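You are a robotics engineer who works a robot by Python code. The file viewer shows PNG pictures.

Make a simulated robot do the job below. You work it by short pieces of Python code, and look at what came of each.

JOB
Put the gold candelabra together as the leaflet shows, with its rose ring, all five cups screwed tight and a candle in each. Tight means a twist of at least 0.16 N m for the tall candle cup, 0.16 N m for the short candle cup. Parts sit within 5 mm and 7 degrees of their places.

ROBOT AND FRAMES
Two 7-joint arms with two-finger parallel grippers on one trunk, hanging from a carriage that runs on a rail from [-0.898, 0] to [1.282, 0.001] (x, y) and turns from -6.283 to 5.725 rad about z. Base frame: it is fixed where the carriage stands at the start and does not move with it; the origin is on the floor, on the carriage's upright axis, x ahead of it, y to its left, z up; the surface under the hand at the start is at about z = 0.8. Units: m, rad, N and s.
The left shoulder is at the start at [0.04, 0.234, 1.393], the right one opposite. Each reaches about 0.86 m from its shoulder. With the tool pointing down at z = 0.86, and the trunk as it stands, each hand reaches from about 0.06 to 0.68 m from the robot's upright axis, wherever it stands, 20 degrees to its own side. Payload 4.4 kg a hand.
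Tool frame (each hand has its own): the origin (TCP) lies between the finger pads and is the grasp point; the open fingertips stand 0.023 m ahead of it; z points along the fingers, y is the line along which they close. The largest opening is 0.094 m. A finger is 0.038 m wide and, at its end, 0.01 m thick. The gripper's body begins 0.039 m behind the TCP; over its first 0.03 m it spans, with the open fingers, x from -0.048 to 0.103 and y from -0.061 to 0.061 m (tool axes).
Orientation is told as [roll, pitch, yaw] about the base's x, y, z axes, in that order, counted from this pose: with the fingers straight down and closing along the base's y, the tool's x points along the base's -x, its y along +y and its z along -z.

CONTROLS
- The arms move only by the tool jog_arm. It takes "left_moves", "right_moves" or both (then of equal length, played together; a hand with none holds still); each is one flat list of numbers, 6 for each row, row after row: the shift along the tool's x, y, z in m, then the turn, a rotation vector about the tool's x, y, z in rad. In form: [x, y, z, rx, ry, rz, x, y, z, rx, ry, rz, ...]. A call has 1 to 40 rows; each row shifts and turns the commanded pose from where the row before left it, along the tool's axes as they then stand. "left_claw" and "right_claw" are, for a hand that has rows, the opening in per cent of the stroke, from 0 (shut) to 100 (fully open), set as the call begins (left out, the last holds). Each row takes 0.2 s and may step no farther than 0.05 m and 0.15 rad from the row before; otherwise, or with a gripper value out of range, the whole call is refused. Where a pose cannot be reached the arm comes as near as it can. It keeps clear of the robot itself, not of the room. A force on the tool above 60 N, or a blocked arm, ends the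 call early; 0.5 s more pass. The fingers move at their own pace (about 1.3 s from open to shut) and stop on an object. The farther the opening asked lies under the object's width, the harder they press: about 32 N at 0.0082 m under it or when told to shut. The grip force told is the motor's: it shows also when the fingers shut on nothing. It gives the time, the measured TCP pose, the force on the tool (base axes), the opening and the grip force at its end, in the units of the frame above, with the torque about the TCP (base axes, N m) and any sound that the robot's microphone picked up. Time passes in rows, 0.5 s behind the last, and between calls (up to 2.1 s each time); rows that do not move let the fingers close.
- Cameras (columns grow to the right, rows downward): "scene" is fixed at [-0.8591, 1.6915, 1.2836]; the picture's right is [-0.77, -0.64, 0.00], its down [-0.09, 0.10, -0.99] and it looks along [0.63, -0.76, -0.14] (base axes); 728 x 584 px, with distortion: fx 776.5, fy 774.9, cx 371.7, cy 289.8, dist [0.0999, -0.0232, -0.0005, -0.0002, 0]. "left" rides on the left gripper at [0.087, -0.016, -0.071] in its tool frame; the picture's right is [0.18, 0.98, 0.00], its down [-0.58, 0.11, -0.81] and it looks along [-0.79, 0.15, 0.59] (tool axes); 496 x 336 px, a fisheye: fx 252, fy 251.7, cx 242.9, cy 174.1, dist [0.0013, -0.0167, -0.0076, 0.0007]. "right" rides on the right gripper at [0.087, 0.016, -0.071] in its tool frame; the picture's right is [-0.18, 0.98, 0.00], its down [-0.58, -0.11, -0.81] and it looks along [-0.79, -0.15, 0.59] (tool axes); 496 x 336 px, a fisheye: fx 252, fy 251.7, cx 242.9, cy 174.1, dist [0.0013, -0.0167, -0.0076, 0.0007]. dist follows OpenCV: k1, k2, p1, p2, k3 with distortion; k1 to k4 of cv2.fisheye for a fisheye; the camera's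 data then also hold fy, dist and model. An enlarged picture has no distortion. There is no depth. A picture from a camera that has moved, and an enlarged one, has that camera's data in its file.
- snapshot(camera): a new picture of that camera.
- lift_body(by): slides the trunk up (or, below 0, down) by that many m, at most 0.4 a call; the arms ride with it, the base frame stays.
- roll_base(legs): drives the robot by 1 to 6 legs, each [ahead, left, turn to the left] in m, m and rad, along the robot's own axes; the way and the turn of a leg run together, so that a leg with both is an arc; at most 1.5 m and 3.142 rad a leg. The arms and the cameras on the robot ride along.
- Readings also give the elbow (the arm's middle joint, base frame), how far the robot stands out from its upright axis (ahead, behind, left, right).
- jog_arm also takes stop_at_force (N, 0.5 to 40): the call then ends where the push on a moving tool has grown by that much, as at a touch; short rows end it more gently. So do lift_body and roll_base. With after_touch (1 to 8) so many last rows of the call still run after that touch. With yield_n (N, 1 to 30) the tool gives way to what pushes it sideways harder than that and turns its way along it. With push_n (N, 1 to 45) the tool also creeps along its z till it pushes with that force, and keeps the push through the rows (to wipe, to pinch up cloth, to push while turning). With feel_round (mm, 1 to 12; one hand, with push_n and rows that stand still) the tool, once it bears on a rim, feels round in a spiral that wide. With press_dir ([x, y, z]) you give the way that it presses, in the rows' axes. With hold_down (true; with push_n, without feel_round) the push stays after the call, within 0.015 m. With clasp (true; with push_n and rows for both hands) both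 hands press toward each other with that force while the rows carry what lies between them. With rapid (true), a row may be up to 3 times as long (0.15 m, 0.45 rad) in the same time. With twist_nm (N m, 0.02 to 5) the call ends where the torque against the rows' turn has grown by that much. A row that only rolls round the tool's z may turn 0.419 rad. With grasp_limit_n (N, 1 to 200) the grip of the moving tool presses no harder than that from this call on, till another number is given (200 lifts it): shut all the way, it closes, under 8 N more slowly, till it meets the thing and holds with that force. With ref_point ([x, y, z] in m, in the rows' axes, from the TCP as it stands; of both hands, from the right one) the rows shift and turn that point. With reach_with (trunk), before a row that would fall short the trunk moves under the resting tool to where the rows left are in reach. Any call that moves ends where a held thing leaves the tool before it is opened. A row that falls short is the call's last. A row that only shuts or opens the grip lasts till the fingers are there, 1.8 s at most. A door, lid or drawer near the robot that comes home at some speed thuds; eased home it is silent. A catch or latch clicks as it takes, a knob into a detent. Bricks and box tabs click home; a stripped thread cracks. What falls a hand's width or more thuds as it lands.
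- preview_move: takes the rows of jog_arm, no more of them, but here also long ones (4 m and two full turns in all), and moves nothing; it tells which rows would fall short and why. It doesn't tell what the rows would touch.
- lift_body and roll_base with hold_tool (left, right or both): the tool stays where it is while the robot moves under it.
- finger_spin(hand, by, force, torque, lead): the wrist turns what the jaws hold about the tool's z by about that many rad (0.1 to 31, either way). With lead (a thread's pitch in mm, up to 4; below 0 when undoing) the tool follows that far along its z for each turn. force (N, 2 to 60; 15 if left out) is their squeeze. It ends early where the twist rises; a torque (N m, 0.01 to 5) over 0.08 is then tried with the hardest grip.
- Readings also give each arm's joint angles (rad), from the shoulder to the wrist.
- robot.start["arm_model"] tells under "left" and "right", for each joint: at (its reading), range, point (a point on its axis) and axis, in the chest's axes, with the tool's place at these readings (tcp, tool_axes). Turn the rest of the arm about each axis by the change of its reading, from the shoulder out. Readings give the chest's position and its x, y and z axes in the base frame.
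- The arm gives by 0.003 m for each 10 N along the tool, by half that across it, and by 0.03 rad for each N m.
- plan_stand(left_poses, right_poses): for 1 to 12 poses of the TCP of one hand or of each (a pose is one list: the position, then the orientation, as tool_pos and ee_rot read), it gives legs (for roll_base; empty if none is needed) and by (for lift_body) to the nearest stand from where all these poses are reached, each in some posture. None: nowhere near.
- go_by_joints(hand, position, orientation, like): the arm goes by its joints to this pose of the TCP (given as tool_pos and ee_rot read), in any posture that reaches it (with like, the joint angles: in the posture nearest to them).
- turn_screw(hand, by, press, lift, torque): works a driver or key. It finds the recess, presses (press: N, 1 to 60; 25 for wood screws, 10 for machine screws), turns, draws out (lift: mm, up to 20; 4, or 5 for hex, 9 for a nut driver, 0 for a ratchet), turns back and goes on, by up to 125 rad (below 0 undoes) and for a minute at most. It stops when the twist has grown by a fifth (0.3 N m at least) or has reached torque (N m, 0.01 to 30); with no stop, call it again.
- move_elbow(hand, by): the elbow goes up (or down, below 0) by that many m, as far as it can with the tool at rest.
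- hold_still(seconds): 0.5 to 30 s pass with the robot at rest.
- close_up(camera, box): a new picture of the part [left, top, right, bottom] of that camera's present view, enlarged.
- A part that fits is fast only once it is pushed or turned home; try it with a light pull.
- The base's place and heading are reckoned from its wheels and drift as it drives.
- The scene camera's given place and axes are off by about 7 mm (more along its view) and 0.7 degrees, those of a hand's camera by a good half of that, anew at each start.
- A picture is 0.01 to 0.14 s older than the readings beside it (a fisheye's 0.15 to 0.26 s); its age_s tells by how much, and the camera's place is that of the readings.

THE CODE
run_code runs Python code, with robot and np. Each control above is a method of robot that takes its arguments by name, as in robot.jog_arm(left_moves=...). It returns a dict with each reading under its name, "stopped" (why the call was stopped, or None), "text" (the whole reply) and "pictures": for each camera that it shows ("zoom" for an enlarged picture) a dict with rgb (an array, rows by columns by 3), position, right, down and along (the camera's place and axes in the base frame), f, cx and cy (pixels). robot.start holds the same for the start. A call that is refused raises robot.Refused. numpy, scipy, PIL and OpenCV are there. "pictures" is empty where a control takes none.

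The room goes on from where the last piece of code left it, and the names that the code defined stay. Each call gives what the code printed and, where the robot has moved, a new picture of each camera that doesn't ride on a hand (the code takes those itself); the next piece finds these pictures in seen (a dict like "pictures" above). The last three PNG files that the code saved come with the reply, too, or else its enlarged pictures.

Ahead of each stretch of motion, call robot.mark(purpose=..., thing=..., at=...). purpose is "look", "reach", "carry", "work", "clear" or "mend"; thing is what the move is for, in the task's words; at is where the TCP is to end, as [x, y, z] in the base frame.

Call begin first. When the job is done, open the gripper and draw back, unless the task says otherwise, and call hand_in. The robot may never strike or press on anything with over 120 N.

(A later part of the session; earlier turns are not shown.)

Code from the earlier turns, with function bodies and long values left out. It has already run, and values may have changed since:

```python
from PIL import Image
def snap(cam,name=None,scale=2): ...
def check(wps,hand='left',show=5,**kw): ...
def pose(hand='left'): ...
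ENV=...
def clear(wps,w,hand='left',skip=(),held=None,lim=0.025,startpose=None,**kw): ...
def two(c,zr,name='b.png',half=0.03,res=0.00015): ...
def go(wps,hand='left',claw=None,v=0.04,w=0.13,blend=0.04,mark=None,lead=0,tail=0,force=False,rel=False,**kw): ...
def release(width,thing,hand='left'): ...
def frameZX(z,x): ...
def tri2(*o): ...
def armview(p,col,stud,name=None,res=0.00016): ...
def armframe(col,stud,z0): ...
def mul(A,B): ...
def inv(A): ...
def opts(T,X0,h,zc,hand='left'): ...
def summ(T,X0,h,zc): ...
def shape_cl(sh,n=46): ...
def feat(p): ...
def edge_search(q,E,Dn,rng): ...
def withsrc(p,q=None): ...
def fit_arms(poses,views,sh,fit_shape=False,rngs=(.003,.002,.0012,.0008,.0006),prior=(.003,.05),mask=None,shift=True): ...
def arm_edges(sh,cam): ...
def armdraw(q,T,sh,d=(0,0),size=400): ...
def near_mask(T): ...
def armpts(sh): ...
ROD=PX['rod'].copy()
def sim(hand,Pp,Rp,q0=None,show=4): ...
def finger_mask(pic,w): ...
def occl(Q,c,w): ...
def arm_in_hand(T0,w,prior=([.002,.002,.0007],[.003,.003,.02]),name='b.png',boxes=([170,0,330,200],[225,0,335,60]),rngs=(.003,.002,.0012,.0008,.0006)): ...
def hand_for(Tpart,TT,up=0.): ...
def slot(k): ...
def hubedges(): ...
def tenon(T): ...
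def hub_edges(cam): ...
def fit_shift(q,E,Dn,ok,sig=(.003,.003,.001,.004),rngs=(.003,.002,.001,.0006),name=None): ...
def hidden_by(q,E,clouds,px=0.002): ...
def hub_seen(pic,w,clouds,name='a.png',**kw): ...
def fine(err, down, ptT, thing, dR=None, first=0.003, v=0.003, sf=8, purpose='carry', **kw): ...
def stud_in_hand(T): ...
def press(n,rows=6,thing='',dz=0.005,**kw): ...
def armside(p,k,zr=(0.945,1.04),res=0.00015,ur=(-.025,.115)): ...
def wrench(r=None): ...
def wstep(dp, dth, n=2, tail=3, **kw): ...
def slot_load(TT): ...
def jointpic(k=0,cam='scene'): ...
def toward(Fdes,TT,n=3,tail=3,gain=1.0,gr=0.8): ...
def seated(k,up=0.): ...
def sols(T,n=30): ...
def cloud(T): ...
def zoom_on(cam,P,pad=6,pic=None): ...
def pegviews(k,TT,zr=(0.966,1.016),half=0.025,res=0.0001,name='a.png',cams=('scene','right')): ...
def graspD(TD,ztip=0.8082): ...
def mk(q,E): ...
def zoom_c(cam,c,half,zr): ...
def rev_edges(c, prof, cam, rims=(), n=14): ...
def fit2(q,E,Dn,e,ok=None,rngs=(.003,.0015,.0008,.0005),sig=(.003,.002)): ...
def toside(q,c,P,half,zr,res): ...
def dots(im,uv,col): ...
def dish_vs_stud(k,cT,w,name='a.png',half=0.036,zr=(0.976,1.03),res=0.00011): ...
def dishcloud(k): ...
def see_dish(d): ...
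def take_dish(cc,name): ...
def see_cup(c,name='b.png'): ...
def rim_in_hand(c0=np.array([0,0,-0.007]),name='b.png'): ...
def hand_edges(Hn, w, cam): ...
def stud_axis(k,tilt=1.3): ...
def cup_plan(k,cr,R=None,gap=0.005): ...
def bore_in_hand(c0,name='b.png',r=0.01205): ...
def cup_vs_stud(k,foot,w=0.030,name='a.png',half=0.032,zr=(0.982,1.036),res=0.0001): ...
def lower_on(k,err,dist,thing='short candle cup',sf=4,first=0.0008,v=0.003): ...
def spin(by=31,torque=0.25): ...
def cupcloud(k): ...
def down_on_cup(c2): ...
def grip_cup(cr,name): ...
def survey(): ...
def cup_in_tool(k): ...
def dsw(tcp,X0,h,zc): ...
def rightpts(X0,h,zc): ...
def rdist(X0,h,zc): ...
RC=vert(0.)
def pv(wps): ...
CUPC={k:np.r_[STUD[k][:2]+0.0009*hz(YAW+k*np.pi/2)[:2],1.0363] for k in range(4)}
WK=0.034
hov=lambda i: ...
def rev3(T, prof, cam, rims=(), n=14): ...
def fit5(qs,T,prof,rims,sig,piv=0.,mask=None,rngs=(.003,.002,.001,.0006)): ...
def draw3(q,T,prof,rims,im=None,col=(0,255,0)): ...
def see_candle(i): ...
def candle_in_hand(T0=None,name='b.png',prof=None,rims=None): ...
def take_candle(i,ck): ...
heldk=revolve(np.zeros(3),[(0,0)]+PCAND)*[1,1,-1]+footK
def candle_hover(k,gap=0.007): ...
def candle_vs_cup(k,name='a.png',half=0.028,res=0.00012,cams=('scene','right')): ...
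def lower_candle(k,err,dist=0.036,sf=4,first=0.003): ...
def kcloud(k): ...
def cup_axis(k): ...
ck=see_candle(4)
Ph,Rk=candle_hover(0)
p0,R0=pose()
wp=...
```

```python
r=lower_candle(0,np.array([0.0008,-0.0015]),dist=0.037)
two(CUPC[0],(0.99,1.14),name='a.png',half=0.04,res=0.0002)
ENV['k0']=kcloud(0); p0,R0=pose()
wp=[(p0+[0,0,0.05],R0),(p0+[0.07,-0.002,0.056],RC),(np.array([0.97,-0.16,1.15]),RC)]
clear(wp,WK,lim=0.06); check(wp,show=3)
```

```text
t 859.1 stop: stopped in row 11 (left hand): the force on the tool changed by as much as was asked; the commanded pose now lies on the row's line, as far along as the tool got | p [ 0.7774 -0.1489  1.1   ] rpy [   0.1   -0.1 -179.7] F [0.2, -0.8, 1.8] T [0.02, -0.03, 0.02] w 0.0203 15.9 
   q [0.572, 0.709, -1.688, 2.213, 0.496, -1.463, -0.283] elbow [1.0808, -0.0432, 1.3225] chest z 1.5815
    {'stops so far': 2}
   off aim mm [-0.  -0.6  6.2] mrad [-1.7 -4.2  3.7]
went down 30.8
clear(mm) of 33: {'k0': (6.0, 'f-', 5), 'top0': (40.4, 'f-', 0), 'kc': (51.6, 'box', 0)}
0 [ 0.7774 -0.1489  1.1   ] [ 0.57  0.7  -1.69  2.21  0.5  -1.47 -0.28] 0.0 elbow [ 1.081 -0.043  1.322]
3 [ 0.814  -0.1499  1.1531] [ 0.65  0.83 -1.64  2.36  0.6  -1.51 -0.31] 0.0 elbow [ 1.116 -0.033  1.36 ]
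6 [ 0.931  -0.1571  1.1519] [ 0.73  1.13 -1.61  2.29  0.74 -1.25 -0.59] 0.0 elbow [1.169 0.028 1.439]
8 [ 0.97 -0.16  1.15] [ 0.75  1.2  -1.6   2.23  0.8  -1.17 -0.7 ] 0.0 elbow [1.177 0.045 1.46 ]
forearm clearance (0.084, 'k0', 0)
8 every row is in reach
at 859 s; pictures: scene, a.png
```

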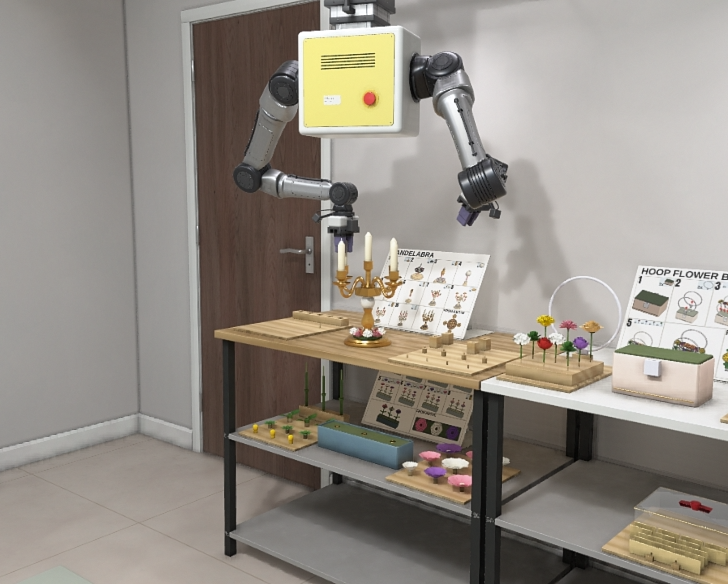

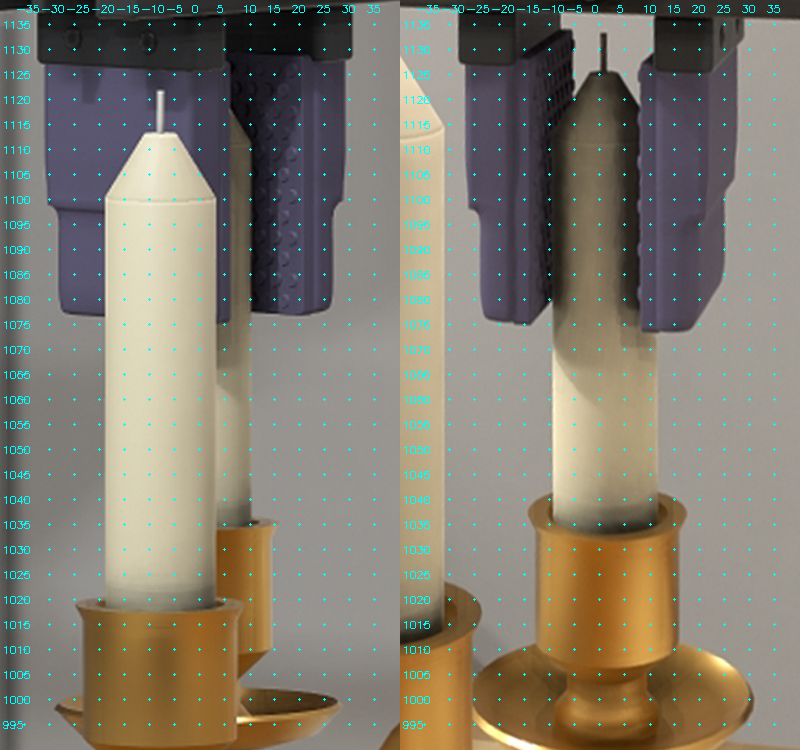

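```python
release(WK,'candle')
p0,R0=pose(); wp=[(p0+[0,0,0.05],R0),(p0+[0.07,-0.002,0.056],RC),(np.array([0.97,-0.16,1.15]),RC)]
r=go(wp,claw=0.094,v=0.034,mark=('clear','candle'),tail=2)
P=np.array([np.r_[ROD[:2],z]+d for z in (0.79,1.17) for d in ([.15,.1,0],[-.15,-.1,0])])
S1=zoom_on('scene',P,2); Image.fromarray(S1['rgb']).save('a.png')
Image.fromarray(np.rot90(snap('right')['rgb'],2)).resize((992,672)).save('b.png'); Image.fromarray(np.rot90(snap('left')['rgb'],2)).resize((992,672)).save('c.png')
```

```text
t 859.8 stop:  | p [ 0.7774 -0.1489  1.1   ] rpy [   0.1   -0.1 -179.8] F [-0.3, 0.7, -0.2] T [0.01, -0.01, -0.01] w 0.034 0.1 
   q [0.572, 0.709, -1.688, 2.211, 0.496, -1.463, -0.284] elbow [1.0808, -0.0432, 1.3225] chest z 1.5816
    {'left_mean force': [0.29, 0.5, 0.86], 'stops so far': 2}
t 862.1 stop:  | p [ 0.9698 -0.1618  1.1484] rpy [  0.1  -0.3 179.7] F [0.6, 0.4, 0.0] T [-0.01, 0.01, 0.04] w 0.0936 0.1 
   q [0.726, 1.206, -1.578, 2.225, 0.803, -1.161, -0.721] elbow [1.1761, 0.0439, 1.4589] chest z 1.5816
    {'left_mean force': [0.19, -0.09, -0.2], 'stops so far': 2}
   off aim mm [-0.2 -1.8 -1.6] mrad [-2.1  5.  -5.4]
at 862 s; pictures: scene, a.png, b.png, c.png
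```

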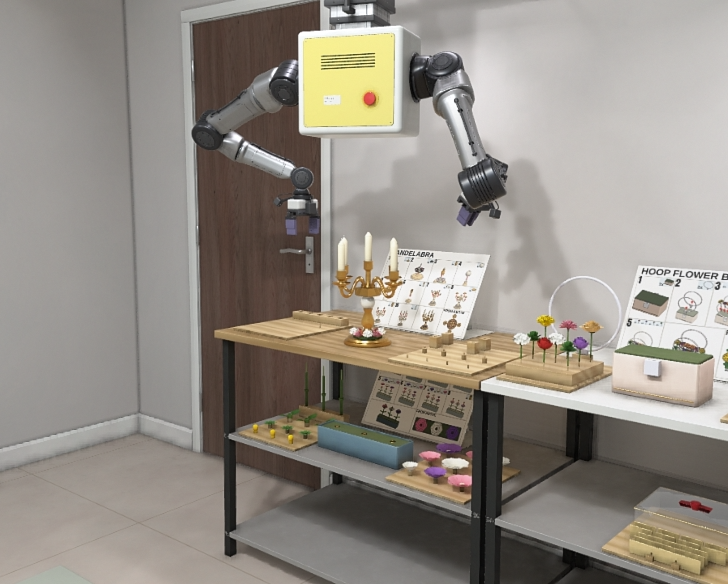

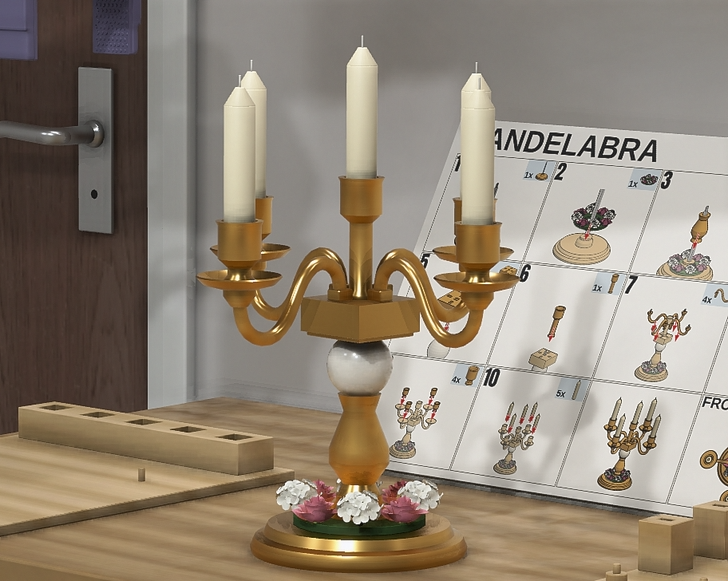

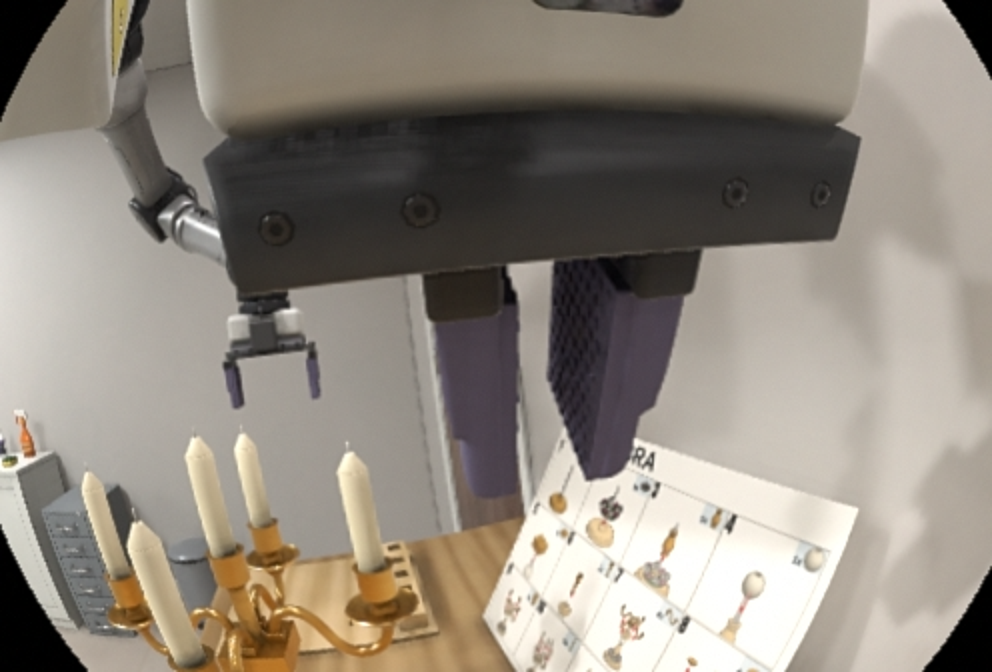

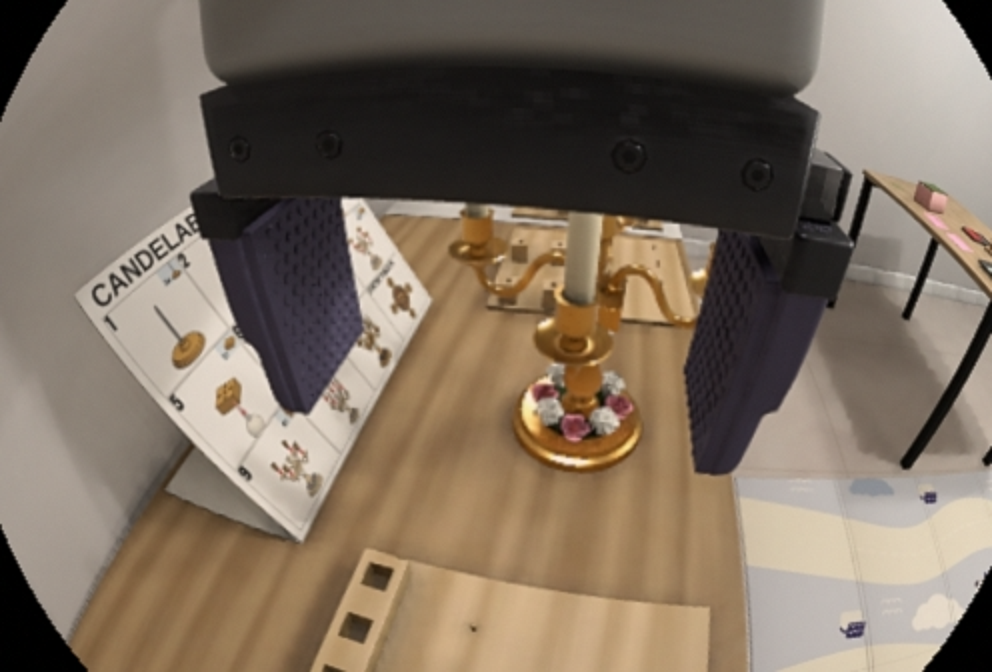

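```python
from PIL import Image
r = robot.snapshot(camera="scene")
p = r["pictures"]["scene"]
Image.fromarray(p["rgb"]).save("final_scene.png")
print(r["text"][:1500])
r2 = robot.snapshot(camera="left")
Image.fromarray(r2["pictures"]["left"]["rgb"]).save("final_left.png")
r3 = robot.snapshot(camera="right")
Image.fromarray(r3["pictures"]["right"]["rgb"]).save("final_right.png")
```

```text
taken
at 862 s; pictures: final_scene.png, final_left.png, final_right.png
```

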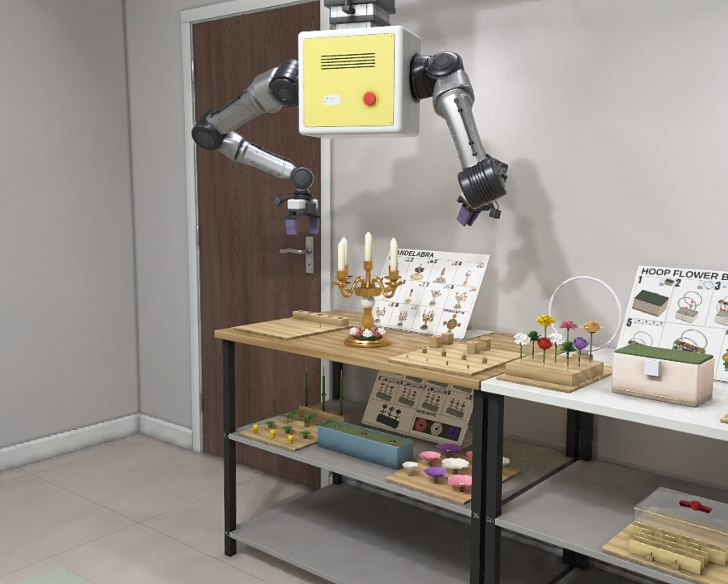

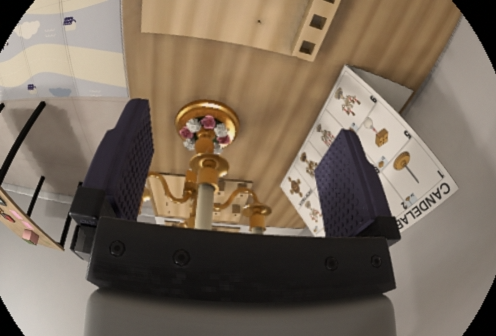

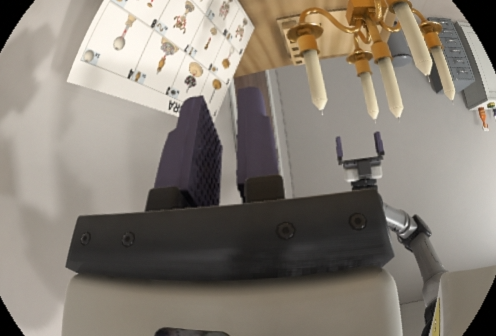

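```python
r = robot.close_up(camera="scene", box=[300, 222, 440, 356])
Image.fromarray(r["pictures"]["zoom"]["rgb"]).save("final_zoom.png")
r = robot.close_up(camera="right", box=[280, 0, 470, 130])
Image.fromarray(r["pictures"]["zoom"]["rgb"]).save("final_zoom_r.png")
```

```text
at 862 s; pictures: final_zoom.png, final_zoom_r.png
```

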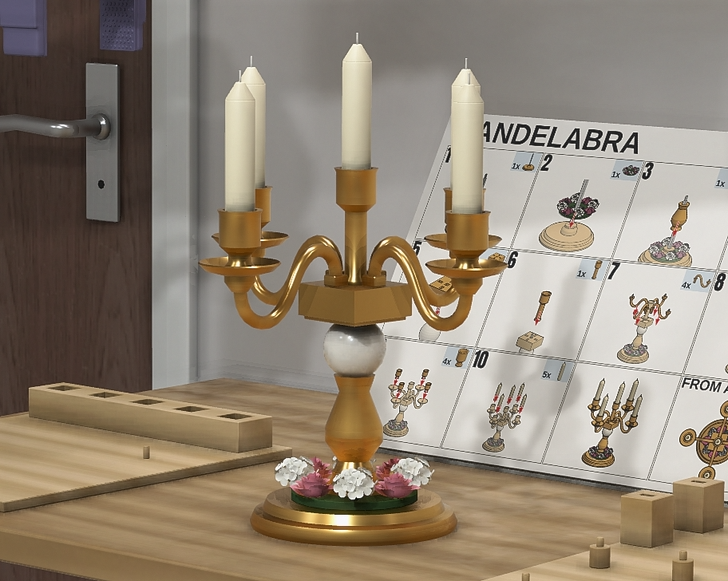

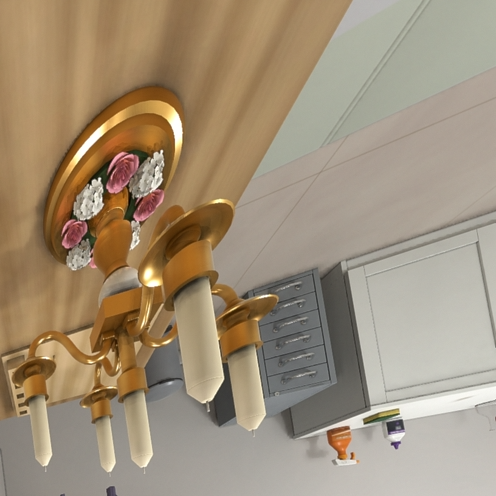

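Request:
hand_in()

```text
Handed in.
```

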